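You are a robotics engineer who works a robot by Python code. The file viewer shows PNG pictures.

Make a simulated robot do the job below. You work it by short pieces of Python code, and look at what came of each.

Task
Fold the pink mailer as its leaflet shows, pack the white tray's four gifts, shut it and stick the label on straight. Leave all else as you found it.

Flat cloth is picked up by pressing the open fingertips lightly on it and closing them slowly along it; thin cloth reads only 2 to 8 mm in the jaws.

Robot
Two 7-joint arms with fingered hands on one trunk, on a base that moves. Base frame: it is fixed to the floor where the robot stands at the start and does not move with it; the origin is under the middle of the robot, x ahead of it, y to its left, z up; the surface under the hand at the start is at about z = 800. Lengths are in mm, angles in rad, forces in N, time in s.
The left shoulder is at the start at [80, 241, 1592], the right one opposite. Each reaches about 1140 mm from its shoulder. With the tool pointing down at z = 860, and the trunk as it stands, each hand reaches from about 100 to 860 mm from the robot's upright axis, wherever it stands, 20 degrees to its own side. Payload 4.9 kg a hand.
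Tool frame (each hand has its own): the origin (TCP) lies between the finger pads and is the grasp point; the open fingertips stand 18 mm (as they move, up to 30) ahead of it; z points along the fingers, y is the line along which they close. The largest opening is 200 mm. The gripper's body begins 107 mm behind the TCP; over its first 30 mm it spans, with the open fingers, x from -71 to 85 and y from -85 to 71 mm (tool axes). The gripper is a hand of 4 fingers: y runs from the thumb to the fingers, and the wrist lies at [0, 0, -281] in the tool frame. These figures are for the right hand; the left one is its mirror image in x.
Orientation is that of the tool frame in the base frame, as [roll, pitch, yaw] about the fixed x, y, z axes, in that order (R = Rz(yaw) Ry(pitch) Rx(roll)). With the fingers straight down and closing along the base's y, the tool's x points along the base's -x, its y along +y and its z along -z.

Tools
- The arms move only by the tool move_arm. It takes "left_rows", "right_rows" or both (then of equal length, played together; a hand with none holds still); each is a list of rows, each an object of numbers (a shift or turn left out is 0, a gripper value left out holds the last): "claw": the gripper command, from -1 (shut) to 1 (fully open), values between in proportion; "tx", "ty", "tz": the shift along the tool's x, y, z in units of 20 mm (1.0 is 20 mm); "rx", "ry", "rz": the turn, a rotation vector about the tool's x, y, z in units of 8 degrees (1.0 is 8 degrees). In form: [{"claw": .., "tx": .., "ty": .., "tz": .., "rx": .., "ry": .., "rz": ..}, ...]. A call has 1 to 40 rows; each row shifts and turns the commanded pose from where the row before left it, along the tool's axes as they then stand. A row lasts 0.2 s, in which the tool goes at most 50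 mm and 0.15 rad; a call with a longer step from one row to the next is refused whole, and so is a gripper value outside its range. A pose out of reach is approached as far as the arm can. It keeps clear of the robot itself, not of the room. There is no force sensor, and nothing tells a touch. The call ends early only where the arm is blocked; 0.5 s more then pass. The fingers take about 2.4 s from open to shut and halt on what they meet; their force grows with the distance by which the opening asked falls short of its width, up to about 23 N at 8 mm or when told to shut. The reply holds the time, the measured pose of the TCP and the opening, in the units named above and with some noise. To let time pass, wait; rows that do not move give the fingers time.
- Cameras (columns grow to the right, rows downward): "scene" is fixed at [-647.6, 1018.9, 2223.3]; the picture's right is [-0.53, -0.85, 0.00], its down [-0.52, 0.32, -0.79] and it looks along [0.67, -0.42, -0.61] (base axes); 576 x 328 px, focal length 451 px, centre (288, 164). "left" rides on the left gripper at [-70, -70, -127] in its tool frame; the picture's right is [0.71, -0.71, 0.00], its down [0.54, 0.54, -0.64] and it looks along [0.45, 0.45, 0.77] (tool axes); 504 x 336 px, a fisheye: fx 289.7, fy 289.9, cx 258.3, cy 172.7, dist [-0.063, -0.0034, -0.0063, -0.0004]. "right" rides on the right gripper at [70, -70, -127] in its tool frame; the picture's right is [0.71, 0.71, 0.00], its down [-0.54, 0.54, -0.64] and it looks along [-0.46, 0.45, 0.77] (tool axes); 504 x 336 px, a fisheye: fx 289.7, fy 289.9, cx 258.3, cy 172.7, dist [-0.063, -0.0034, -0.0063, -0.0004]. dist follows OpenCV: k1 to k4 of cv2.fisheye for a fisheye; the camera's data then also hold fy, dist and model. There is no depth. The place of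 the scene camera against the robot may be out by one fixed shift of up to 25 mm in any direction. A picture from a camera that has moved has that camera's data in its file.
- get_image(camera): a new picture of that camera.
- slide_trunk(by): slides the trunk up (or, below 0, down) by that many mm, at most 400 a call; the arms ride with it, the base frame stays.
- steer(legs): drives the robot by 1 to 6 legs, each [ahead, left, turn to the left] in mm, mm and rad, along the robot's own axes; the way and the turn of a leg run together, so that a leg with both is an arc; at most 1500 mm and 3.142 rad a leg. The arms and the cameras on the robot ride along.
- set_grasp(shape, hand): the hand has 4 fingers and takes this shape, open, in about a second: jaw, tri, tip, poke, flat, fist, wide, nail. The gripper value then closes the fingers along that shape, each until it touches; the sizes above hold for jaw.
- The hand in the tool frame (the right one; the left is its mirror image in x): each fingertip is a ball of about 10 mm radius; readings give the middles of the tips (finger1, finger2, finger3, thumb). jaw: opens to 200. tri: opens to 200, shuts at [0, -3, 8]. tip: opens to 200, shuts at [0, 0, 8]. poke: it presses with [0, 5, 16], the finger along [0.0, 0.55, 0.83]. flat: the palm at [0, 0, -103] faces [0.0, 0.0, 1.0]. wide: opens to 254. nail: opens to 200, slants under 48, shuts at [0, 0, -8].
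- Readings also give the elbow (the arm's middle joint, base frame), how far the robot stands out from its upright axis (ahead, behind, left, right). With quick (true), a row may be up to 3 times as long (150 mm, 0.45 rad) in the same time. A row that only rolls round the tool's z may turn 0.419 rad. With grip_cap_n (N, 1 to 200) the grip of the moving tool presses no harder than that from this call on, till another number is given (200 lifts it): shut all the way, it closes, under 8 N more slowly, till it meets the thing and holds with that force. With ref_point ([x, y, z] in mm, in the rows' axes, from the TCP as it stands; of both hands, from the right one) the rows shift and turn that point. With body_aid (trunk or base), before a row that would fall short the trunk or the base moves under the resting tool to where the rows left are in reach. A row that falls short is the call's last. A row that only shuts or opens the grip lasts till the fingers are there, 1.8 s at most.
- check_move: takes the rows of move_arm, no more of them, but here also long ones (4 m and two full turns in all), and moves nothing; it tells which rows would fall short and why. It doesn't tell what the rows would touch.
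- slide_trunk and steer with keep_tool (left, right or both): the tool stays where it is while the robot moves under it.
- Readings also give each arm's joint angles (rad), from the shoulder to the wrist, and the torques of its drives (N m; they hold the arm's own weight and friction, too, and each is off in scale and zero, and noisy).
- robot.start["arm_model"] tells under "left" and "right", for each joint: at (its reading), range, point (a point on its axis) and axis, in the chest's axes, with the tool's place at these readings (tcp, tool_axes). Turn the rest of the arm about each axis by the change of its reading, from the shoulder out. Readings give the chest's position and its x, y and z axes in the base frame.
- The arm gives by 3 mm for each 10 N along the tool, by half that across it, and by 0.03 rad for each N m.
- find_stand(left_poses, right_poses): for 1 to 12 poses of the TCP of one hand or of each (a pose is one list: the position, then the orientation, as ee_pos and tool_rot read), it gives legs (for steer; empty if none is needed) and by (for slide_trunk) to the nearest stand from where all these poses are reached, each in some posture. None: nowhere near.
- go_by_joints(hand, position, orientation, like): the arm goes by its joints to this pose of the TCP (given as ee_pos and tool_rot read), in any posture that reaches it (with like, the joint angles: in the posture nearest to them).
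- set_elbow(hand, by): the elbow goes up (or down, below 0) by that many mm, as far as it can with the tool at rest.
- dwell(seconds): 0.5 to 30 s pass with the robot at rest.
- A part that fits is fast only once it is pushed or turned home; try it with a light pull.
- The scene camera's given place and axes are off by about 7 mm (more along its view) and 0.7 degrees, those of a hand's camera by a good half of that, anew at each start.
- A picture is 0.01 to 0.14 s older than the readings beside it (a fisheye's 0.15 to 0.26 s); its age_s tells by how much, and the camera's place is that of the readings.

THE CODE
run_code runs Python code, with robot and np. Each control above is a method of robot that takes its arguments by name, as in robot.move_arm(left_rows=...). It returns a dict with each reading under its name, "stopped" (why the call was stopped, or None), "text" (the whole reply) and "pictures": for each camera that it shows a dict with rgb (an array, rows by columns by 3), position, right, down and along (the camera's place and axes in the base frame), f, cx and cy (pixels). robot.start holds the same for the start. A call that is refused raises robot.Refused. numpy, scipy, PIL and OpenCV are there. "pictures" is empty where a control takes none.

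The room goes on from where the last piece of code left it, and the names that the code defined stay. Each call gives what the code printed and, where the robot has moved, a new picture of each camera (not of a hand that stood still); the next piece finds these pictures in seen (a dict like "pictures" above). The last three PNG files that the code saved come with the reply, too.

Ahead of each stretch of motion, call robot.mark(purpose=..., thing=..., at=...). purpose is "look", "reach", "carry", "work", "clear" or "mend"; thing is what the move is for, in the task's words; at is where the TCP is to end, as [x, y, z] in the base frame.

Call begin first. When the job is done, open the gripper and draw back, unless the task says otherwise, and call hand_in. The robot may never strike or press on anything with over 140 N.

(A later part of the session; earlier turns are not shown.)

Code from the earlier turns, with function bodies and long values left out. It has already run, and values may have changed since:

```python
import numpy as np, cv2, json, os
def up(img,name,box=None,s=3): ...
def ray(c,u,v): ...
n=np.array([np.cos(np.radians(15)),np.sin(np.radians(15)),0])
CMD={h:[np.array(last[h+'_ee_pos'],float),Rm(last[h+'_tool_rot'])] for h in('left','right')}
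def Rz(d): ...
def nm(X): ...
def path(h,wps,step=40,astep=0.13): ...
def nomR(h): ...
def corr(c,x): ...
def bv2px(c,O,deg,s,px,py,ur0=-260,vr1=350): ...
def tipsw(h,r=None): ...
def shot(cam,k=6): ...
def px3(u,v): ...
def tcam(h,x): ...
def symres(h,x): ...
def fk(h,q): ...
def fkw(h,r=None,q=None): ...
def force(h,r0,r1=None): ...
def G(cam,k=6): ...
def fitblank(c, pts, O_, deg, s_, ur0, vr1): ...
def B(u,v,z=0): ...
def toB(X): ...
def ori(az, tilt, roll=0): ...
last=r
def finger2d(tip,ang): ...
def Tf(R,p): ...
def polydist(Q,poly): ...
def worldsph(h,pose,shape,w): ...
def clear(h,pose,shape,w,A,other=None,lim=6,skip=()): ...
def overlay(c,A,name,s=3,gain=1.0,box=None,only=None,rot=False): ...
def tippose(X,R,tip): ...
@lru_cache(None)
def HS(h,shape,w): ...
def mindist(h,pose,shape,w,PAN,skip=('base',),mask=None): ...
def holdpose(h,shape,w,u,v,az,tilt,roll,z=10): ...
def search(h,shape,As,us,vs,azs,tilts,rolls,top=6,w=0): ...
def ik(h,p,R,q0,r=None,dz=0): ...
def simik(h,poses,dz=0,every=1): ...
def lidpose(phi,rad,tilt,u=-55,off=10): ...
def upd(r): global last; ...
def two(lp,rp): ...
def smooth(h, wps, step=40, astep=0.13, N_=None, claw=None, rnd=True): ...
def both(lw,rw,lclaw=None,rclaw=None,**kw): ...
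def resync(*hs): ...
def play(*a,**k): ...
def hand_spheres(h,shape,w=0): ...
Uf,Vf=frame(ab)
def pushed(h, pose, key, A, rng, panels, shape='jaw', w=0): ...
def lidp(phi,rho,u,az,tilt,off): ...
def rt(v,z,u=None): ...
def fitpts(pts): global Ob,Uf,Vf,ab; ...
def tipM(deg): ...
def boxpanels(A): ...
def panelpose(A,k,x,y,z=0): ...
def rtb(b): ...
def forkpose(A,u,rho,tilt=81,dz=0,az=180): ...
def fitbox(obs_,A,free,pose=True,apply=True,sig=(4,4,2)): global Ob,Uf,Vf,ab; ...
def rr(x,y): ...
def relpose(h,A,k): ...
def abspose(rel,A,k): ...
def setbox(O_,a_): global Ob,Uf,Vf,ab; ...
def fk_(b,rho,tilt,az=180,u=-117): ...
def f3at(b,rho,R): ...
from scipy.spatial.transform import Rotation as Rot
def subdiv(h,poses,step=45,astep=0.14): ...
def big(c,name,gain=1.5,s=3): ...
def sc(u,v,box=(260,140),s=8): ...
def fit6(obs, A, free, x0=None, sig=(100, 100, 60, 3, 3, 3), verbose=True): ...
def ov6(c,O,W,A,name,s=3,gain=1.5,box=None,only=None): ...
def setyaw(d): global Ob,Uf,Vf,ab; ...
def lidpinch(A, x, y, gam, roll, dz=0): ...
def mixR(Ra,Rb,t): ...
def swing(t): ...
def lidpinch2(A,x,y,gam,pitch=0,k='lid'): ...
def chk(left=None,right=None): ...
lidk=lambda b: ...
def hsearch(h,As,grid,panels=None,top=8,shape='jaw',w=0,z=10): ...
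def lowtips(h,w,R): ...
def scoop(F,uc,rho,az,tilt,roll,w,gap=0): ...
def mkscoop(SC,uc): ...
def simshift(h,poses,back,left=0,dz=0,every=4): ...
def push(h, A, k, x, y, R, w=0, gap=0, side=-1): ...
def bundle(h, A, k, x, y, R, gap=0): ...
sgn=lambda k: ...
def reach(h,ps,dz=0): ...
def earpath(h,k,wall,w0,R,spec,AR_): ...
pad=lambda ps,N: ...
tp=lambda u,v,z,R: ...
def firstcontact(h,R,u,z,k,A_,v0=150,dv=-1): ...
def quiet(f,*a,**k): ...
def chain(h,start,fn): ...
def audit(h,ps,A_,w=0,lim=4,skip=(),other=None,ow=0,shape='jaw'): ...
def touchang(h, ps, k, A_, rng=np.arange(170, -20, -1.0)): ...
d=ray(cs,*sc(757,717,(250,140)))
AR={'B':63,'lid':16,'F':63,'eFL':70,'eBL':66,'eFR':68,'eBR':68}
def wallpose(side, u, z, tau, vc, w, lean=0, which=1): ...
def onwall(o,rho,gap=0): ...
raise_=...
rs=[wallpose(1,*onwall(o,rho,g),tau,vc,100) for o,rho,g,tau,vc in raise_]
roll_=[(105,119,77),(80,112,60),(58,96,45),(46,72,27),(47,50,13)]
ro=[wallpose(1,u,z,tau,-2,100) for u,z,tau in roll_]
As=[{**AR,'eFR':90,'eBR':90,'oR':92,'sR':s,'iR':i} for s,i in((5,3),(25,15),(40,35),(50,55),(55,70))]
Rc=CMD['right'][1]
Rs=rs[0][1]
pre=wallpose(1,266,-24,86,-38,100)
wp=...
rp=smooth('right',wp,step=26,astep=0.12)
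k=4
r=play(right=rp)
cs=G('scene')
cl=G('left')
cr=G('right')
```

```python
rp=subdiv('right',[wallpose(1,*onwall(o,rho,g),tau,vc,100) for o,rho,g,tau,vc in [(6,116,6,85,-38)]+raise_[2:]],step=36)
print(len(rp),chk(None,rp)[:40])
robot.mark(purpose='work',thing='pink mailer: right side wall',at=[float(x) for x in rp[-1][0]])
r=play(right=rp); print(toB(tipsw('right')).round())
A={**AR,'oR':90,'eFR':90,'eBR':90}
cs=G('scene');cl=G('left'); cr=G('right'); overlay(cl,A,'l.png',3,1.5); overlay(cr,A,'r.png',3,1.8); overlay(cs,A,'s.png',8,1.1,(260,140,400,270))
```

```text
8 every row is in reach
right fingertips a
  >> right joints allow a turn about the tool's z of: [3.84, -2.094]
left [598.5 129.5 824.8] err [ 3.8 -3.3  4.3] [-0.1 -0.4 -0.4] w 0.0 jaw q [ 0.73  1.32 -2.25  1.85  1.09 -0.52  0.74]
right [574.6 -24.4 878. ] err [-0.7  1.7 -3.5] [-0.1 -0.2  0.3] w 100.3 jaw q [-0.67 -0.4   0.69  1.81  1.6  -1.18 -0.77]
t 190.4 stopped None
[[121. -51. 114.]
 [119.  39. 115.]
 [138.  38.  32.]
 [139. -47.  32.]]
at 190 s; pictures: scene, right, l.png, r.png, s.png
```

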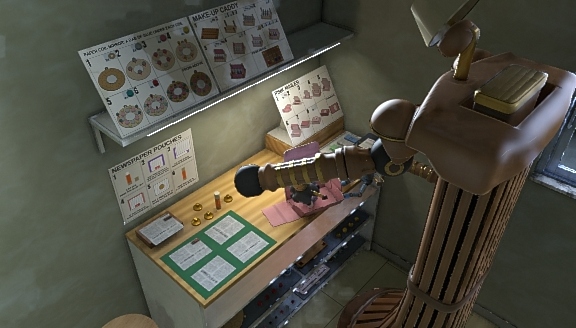

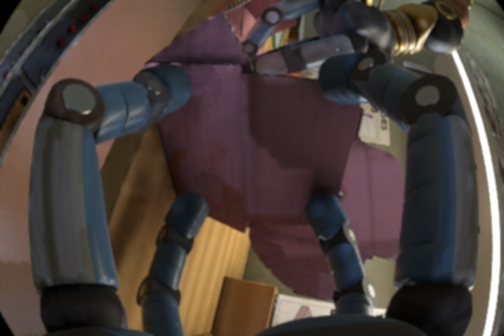

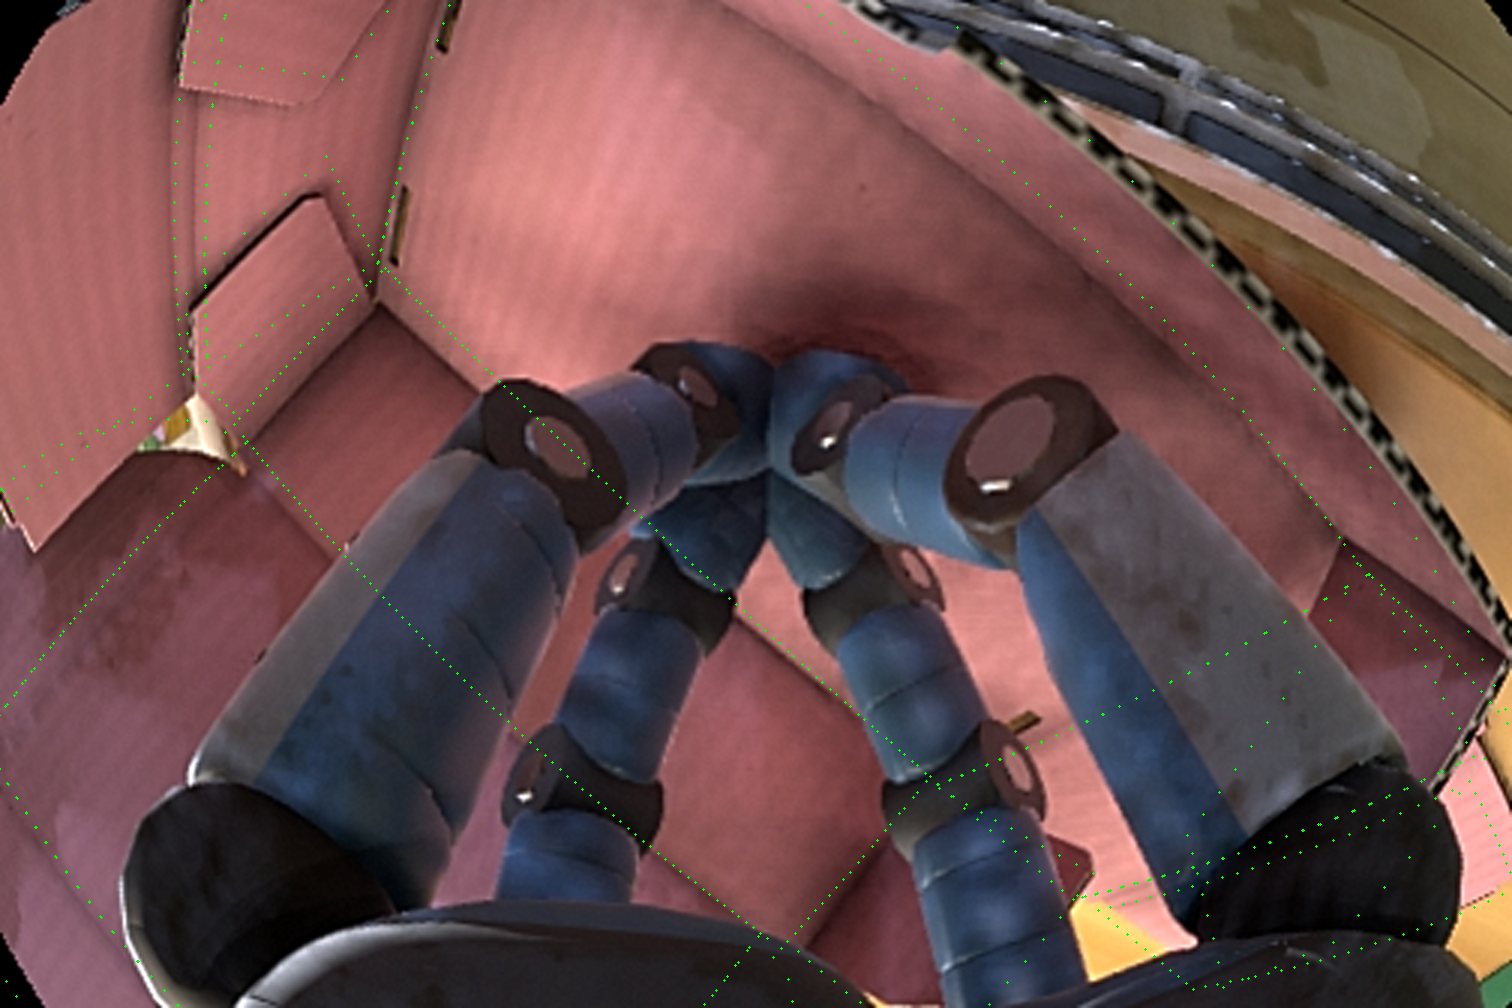

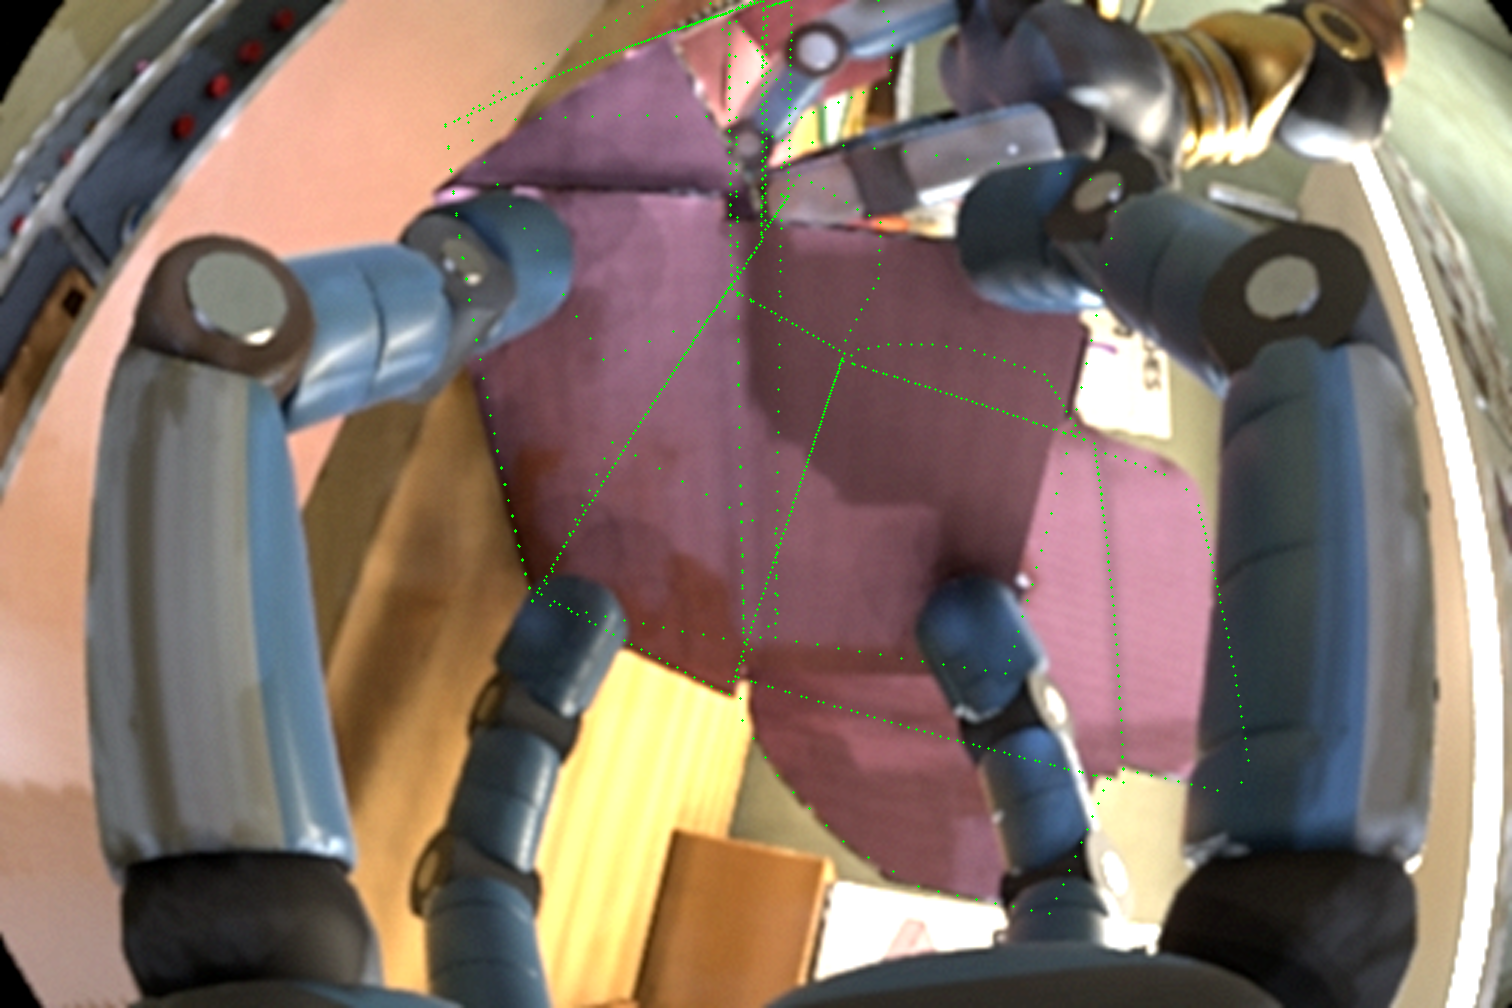

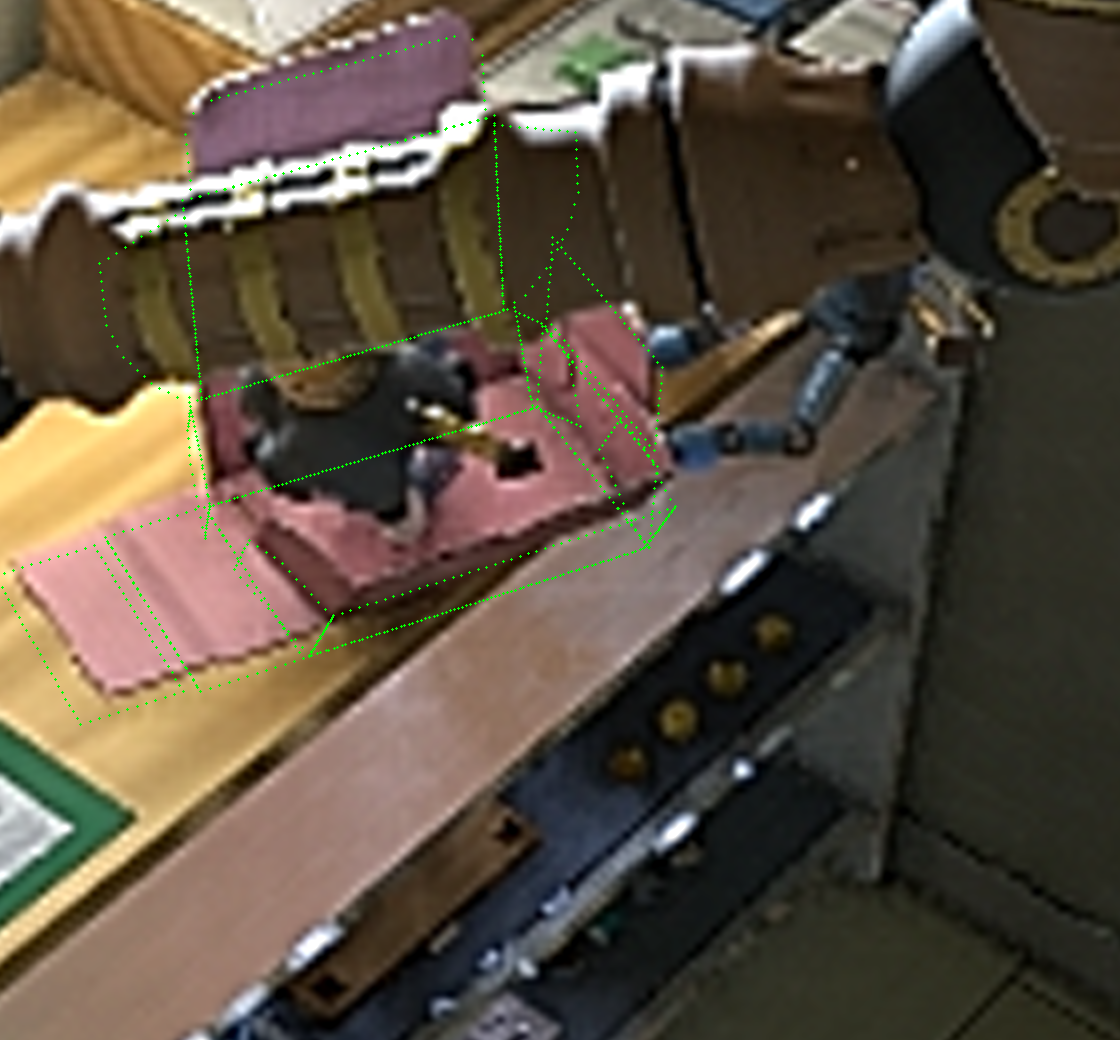

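```python
obs=[(cl,('base',102.4,21.5),(405,187)),(cl,('base',102.4,49),(394,265)),(cl,('base',102.4,-21.5),(441,50)),(cl,('base',-106,-67.5),(1343,540)),(cl,('base',-102.4,-21.5),(1038,718)),(cl,('iR',-64,61),(35,552)),
(cl,('eBR',-44,63),(191,310)),(cl,('eBR',-7.6,64),(320,193)),(cl,('eFR',44,63),(181,86)),(cl,('eFR',7.6,64),(297,105)),(cl,('lid',98.5,0),(243,472)),(cl,('F',106,63.5),(1505,660)),
(cr,('base',109.5,-67.5),(436,192)),(cr,('F',-106,62),(668,38)),(cr,('oR',68,62.5),(725,197)),(cr,('B',106,62),(733,695)),(cr,('lid',98.5,130),(1120,770))]
A=fitbox(obs,A,['B','lid','F','oR','sR','iR','eBR','eFR'],sig=(10,10,5))
overlay(cl,A,'l.png',3,1.5); overlay(cr,A,'r.png',3,1.8); print(toB(tipsw('right')).round(),toB(tipsw('left')).round())
```

```text
d [ 2.7 12.3  1.5] {'B': 68.2, 'lid': 15.4, 'F': 54.6, 'oR': 89.7, 'sR': 2.2, 'iR': 3.5, 'eBR': 90.2, 'eFR': 92.2} res [0.4, 1.4, -0.9, -0.3, 0.2, 2.5, -6.8, 5.7, 19.8, -13.0, -0.2, 0.1, 2.8, -1.7, -1.9, 1.5, -0.4, -0.4, -2.0, 3.2, -0.3, -2.7, -1.6, 3.4, 1.3, 1.4, -0.1, -4.2, 0.8, 0.7, -0.2, 5.9, 4.9, 3.8]
[615.5 -54.4 803. ] -6.15
[[116. -66. 114.]
 [117.  24. 115.]
 [136.  22.  32.]
 [135. -63.  32.]] [[-10. -11.  18.]
 [-16.  -0.  19.]
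 [-26.  -6.  12.]
 [-20. -16.  13.]]
at 190 s; pictures: l.png, r.png
```

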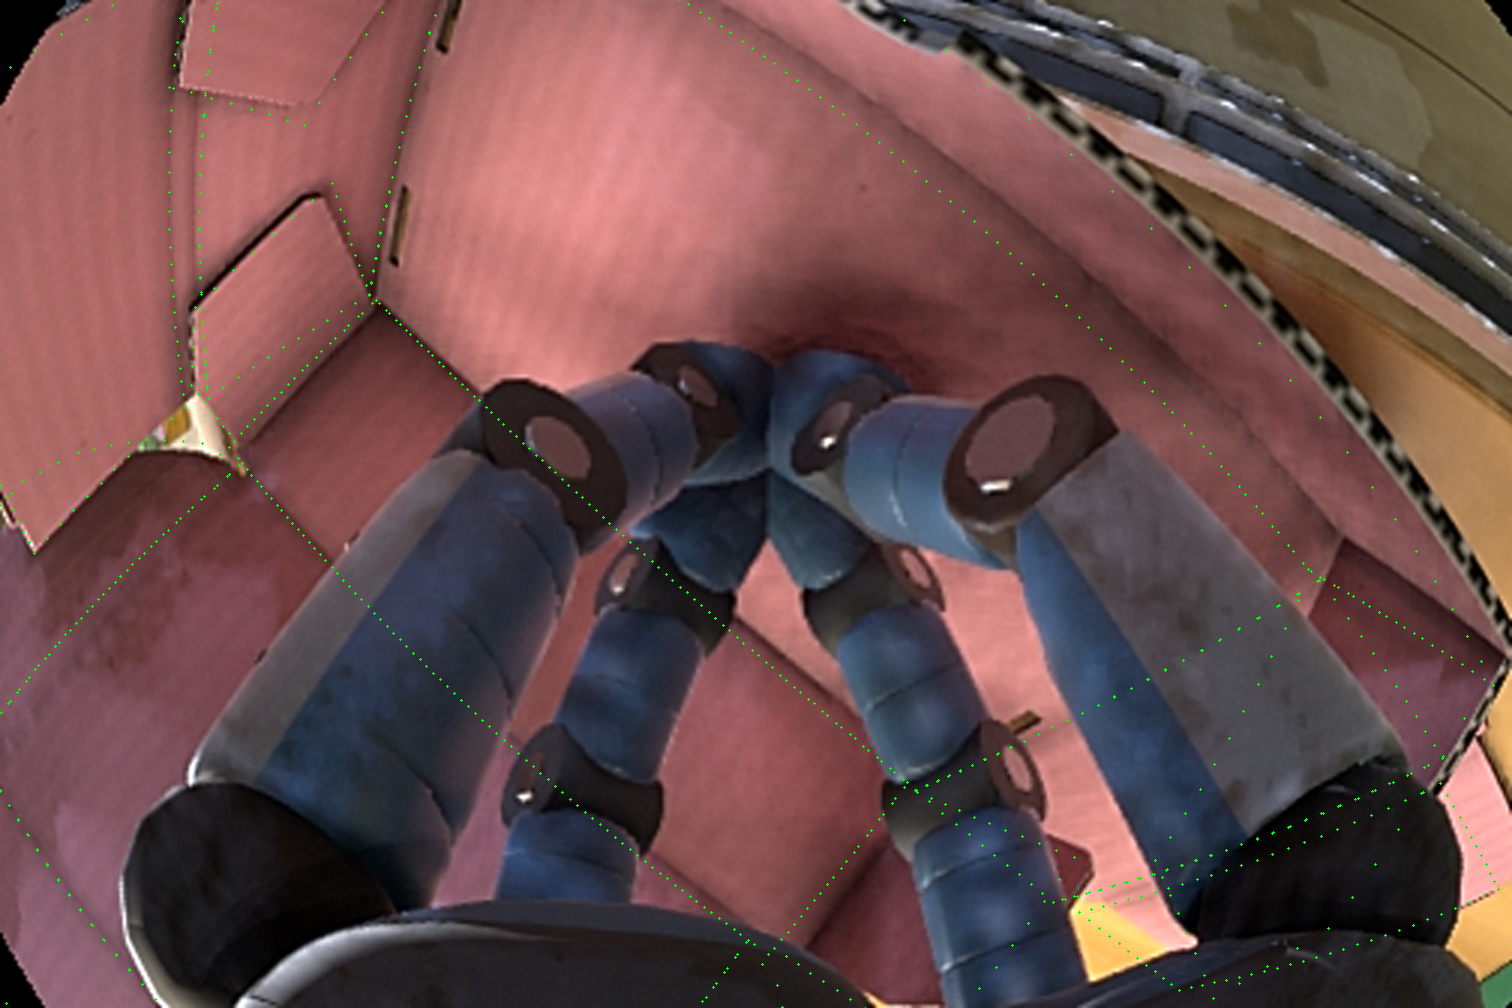

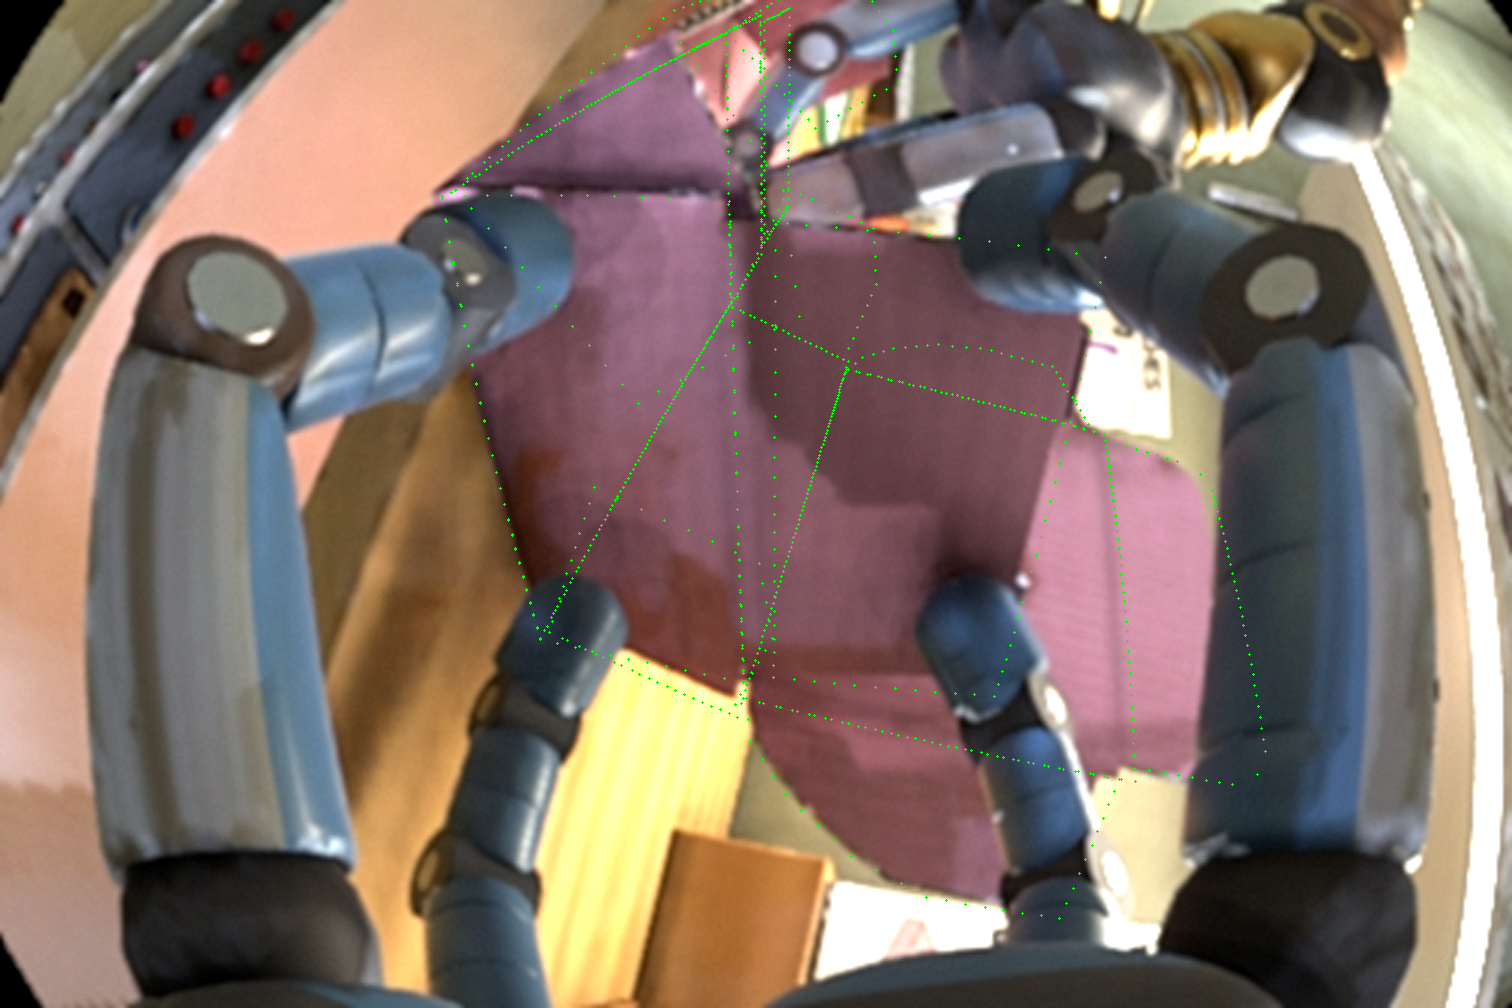

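```python
obs[4]=(cl,('base',-102.4,21.5),(1038,718))
A=fitbox(obs,A,['B','lid','F','oR','sR','iR','eBR','eFR'],sig=(10,10,5))
overlay(cl,A,'l.png',3,1.5); overlay(cr,A,'r.png',3,1.8); print(toB(tipsw('right')).round(),toB(tipsw('left')).round(),last['right_fingertips'])
X0,Rp=panelpose(A,'iR',0,0); print(((tipsw('right')-X0)@Rp).round(1))
```

```text
d [-0.6 -6.5  2.4] {'B': 67.4, 'lid': 13.3, 'F': 60.3, 'oR': 88.8, 'sR': 1.0, 'iR': 5.1, 'eBR': 90.0, 'eFR': 87.3} res [1.7, 0.4, 1.0, -0.5, 0.6, 0.5, 0.2, -1.3, -0.6, -1.1, -0.2, 0.2, 2.9, -1.4, -1.9, 1.0, -0.4, 0.3, -0.7, 0.8, 2.3, -0.9, 1.7, 1.1, -0.1, 0.3, 2.0, -0.8, -0.1, -0.0, 0.5, 1.7, 2.1, 2.0]
[609.6 -51.6 803. ] -3.8
[[114. -64. 114.]
 [119.  26. 115.]
 [138.  23.  32.]
 [133. -61.  32.]] [[ -9.  -4.  18.]
 [-15.   7.  19.]
 [-25.   2.  12.]
 [-19.  -9.  13.]] [[62.3, -3.4, 7.4], [-0.6, 61.0, 8.5], [-59.8, -0.4, 8.8], [0.4, -60.2, 8.0]]
[[ 64.3  42.3  -7.2]
 [-25.7  43.  -11.5]
 [-23.2 -41.4 -23.3]
 [ 61.5 -40.9 -18.8]]
at 190 s; pictures: l.png, r.png
```

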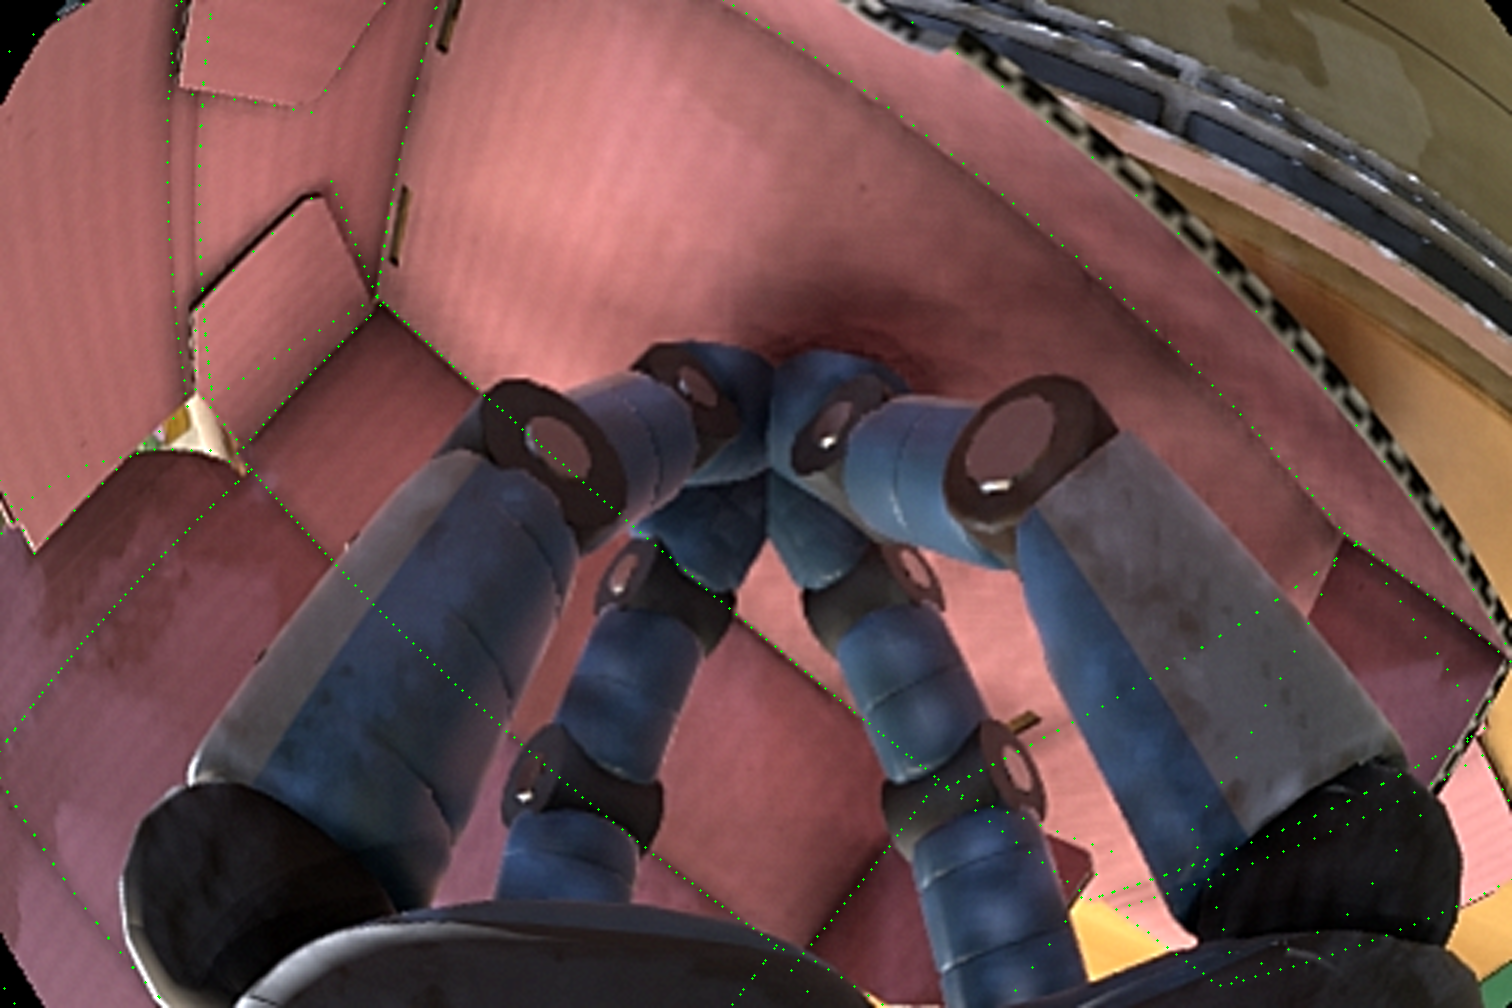

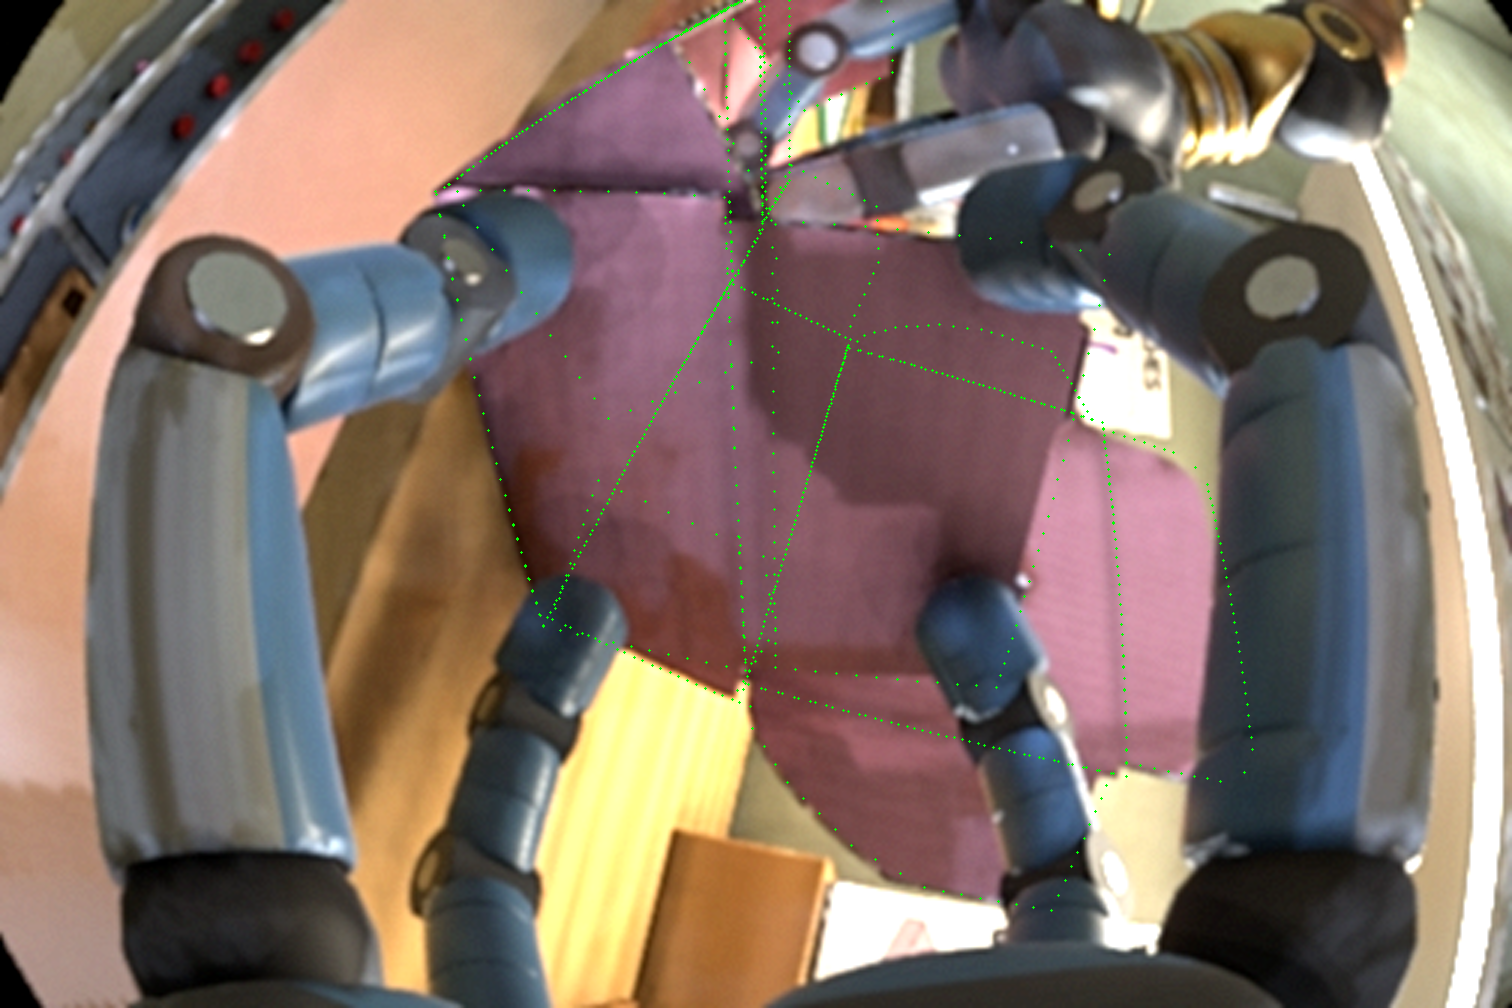

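```python
import inspect, time
cl,cr,cs=G('left'),G('right'),G('scene')
overlay(cr,A,'r.png',s=3,gain=1.2)
overlay(cl,A,'l.png',s=3,gain=1.2)
up(cs['rgb'],'s.png',(150,60,450,280),4)
print(toB(tipsw('right')).round(1)); print(toB(tipsw('left')).round(1))
print(last['text'])
```

```text
[[114.4 -64.3 113.7]
 [118.7  25.7 114.8]
 [137.6  23.2  31.7]
 [133.1 -61.5  31.8]]
[[ -9.3  -3.7  17.9]
 [-14.7   7.1  19.2]
 [-25.3   2.   12.3]
 [-19.4  -8.9  12.7]]
time: 190.4
left_ee_pos: [598.5, 129.5, 824.8]
left_tool_rot: [2.76, 0.349, 1.151]
left_grip_width: 0.0
left_shape: jaw
left_fingertips: [[-8.7, 2.4, 8.8], [-0.9, 11.6, 8.0], [9.2, 2.4, 8.2], [0.3, -6.3, 7.8]]
left_joint angles: [0.726, 1.316, -2.246, 1.854, 1.086, -0.524, 0.745]
left_joint torques: [1.0, 21.56, 3.41, 4.04, 0.68, -1.61, 0.03]
left_elbow: [348.1, 542.2, 1298.0]
right_ee_pos: [574.6, -24.4, 878.0]
right_tool_rot: [1.888, -0.756, 2.791]
right_grip_width: 100.3
right_shape: jaw
right_fingertips: [[62.3, -3.4, 7.4], [-0.6, 61.0, 8.5], [-59.8, -0.4, 8.8], [0.4, -60.2, 8.0]]
right_joint angles: [-0.67, -0.398, 0.693, 1.813, 1.602, -1.183, -0.773]
right_joint torques: [1.44, 1.14, 8.68, 16.57, 2.63, 1.42, -0.23]
right_elbow: [139.4, -389.6, 1011.5]
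right joints allow a turn about the tool's z of: [3.84, -2.094]
trunk travel left (down, up): [-454.0, 386.0]
robot x, y, heading: [66.0, -44.8, 0.253]
stands out: [620.0, 300.0, 587.0, 420.0]
chest position: [69.4, -43.4, 1435.7]
chest axes: [[0.9682, 0.2501, -0.0024], [-0.2501, 0.9682, 0.0], [0.0023, 0.0006, 1.0]]
at 190 s; pictures: r.png, l.png, s.png
```

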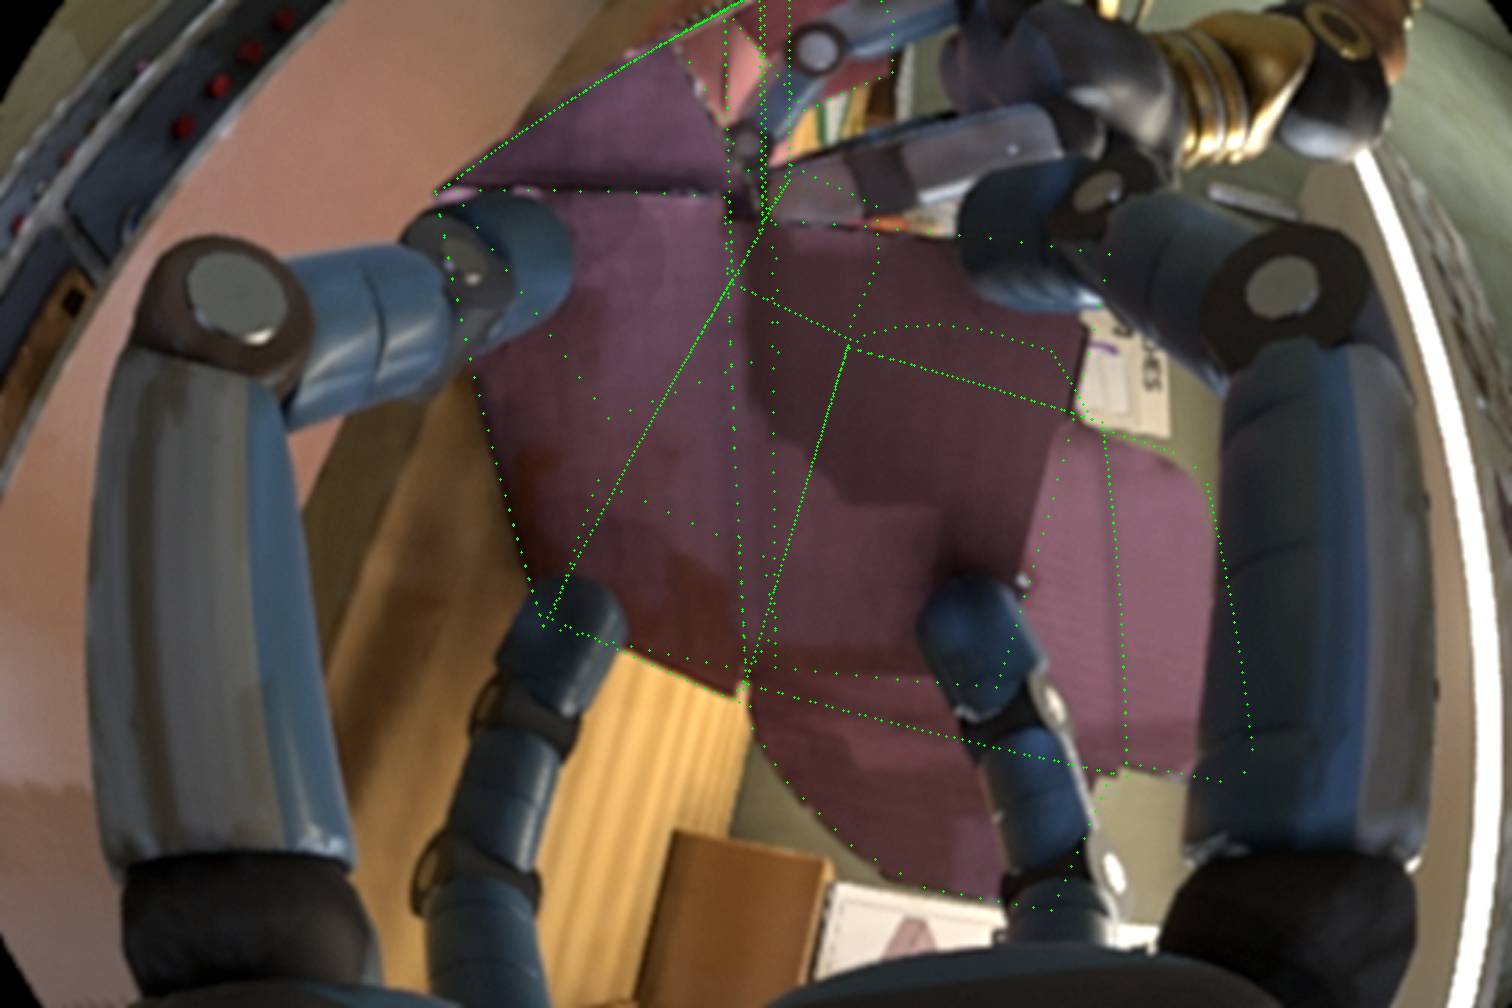

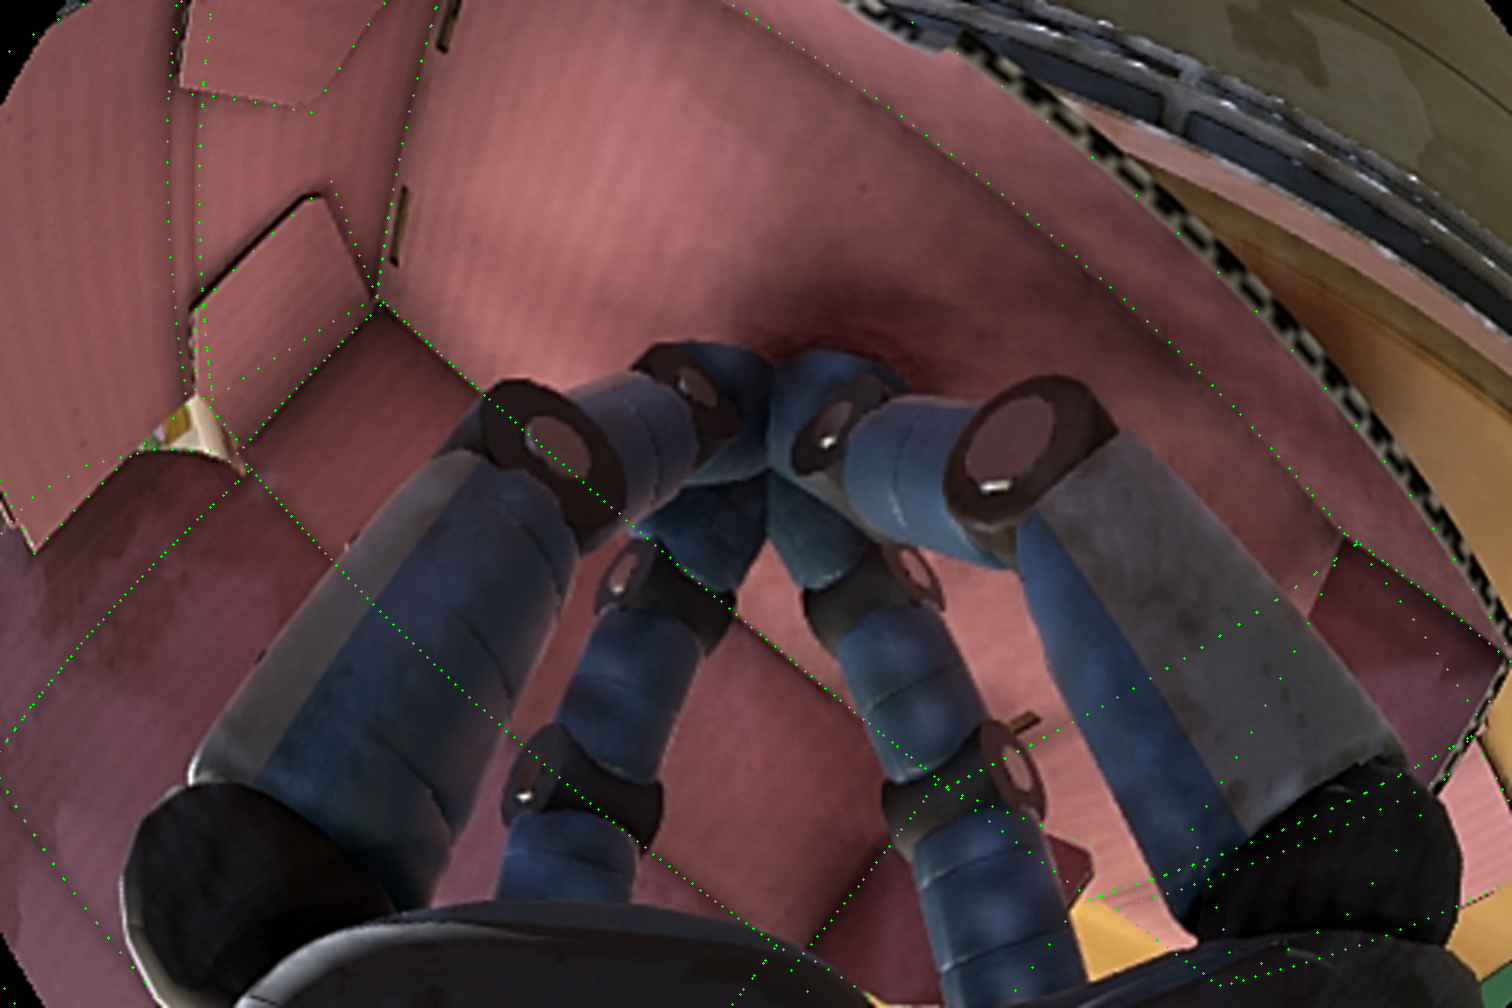

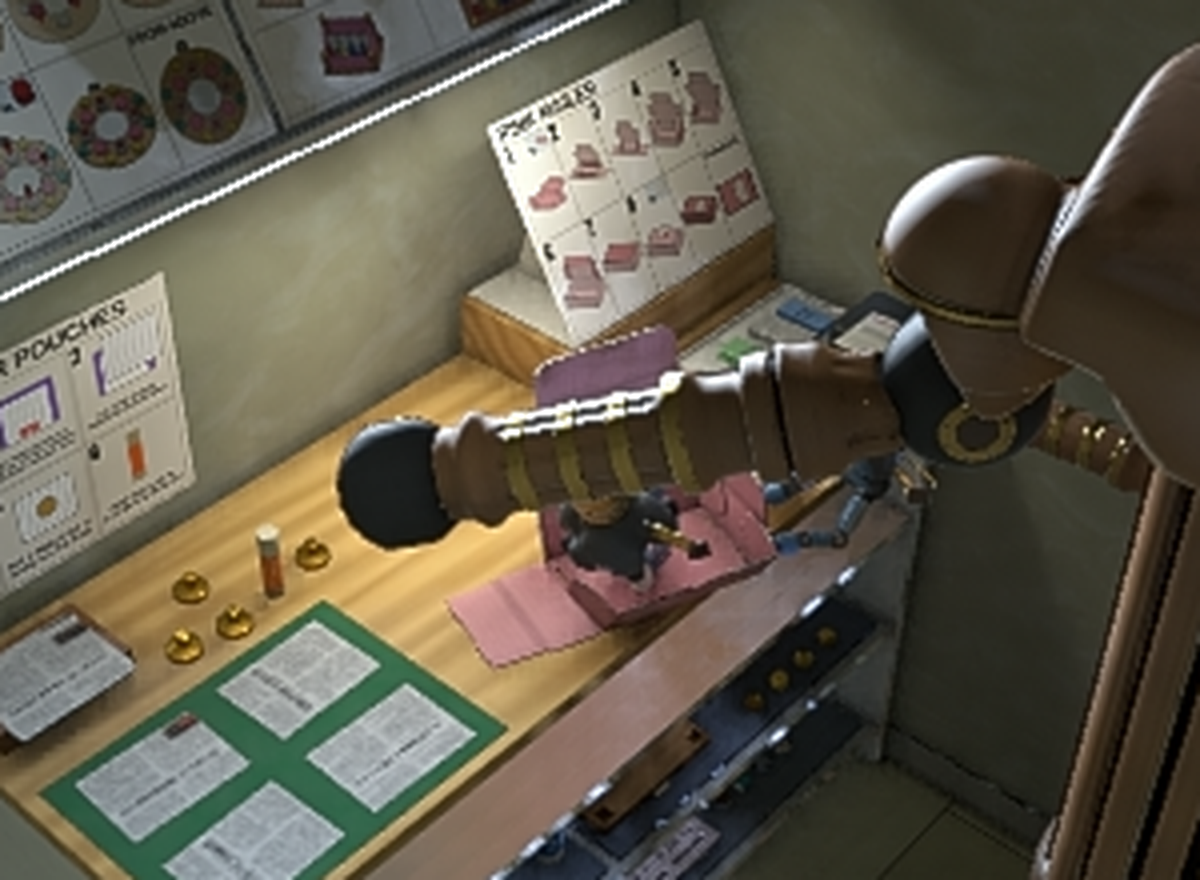

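```python
def yawed(ps,deg,about):
    R=Rz(deg); return (about+R@(ps[0]-about),R@ps[1])
def lead(ps,w=100):
    P,names=HS('right','jaw',w); ti=[i for i,k in enumerate(names) if k.endswith('tip')]
    return toB(ps[0]+P[ti,:3]@ps[1].T).round(1)
print(lead(CMD['right']))
p1=wallpose(1,128,116,77,-19,100); p1=yawed(p1,2,B(128,26,116))
p2=wallpose(1,128,117,77,-3,100); p2=yawed(p2,1,B(128,40,116))
print(lead(p1)); print(lead(p2))
print(roll_)
for r_ in roll_:
    ps=wallpose(1,*r_,-2,100); print(r_,lead(ps).tolist(), clear('right',ps,'jaw',100,A,other=('left',CMD['left'],'jaw',0),lim=6,skip=('iR','sR')), reach('right',ps))
```

```text
[[115.4 -59.1 118. ]
 [121.2  25.6 118. ]
 [140.2  24.3  35.3]
 [134.5 -60.4  35.3]]
[[131.1 -61.4 116. ]
 [128.1  23.4 116. ]
 [147.2  24.1  33.3]
 [150.1 -60.7  33.3]]
[[129.5 -45.4 117. ]
 [128.   39.4 117. ]
 [147.1  39.8  34.3]
 [148.6 -45.1  34.3]]
[(105, 119, 77), (80, 112, 60), (58, 96, 45), (46, 72, 27), (47, 50, 13)]
(105, 119, 77) [[105.0, -44.4, 119.0], [105.0, 40.4, 119.0], [124.1, 40.4, 36.3], [124.1, -44.4, 36.3]] [('oR', 'f3tip', 1), ('oR', 'thtip', 1), ('eFR', 'thtip', 4), ('eBR', 'f3tip', 6)] 617
(80, 112, 60) [[80.0, -44.4, 112.0], [80.0, 40.4, 112.0], [122.4, 40.4, 38.5], [122.4, -44.4, 38.5]] [('oR', 'f3tip', 0), ('oR', 'thtip', 0), ('eFR', 'thtip', 2), ('eBR', 'f3tip', 4), ('oR', 'thd', 5), ('oR', 'f3d', 5)] 559
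(58, 96, 45) [[58.0, -44.4, 96.0], [58.0, 40.4, 96.0], [118.0, 40.4, 36.0], [118.0, -44.4, 36.0]] [('oR', 'f3tip', -5), ('oR', 'thtip', -5), ('eFR', 'thtip', -2), ('eBR', 'f3tip', 0), ('oR', 'thd', 1), ('oR', 'f3d', 1), ('eFR', 'thd', 3), ('eBR', 'f3d', 5)] 530
(46, 72, 27) [[46.0, -44.4, 72.0], [46.0, 40.4, 72.0], [121.6, 40.4, 33.5], [121.6, -44.4, 33.5]] [('oR', 'f3tip', -1), ('oR', 'thtip', -1), ('eFR', 'thtip', 1), ('eBR', 'f3tip', 3), ('oR', 'thd', 3), ('oR', 'f3d', 3), ('eFR', 'thd', 6)] 525
(47, 50, 13) [[47.0, -44.4, 50.0], [47.0, 40.4, 50.0], [129.7, 40.4, 30.9], [129.7, -44.4, 30.9]] [] 542
at 190 s; pictures: none, as the robot has not moved
```

```python
wps=[p1,p2,wallpose(1,105,120,77,-2,100),wallpose(1,81,113,60,-2,100)]
ps=smooth('right',wps[:2],step=12)
ps+=chain('right',ps[-1],lambda:smooth('right',wps[2:],step=12,astep=0.09))
print(len(ps))
robot.mark(purpose='work',thing='right side wall of the pink mailer',at=ps[-1][0].round().tolist())
r0=last
r=play(right=ps)
print(toB(tipsw('right')).round(1), force('right',r0))
cl,cr=G('left'),G('right')
overlay(cr,A,'r.png',s=3,gain=1.3,only=['base','oR','F','B'])
overlay(cl,A,'l.png',s=3,gain=1.2,only=['base','oR','F','B'])
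```

```text
9
  >> right joints allow a turn about the tool's z of: [3.491, -2.618]
left [599.3 130.5 824.4] err [ 4.6 -2.3  3.9] [-0.1 -0.6 -0.1] w 0.0 jaw q [ 0.73  1.32 -2.25  1.85  1.08 -0.52  0.74]
right [ 5.913e+02 -6.000e-01  8.816e+02] err [-1.7  0.2 -1.7] [ 0.3 -0.2  0.5] w 99.7 jaw q [-0.83 -0.31  0.82  1.94  1.21 -1.32 -0.46]
t 192.7 stopped None
[[ 81.5 -48.  110.6]
 [ 80.5  38.9 111. ]
 [122.2  38.5  37.4]
 [123.5 -46.3  37.8]] [-4.8 -5.3  2. ]
at 193 s; pictures: scene, right, r.png, l.png
```

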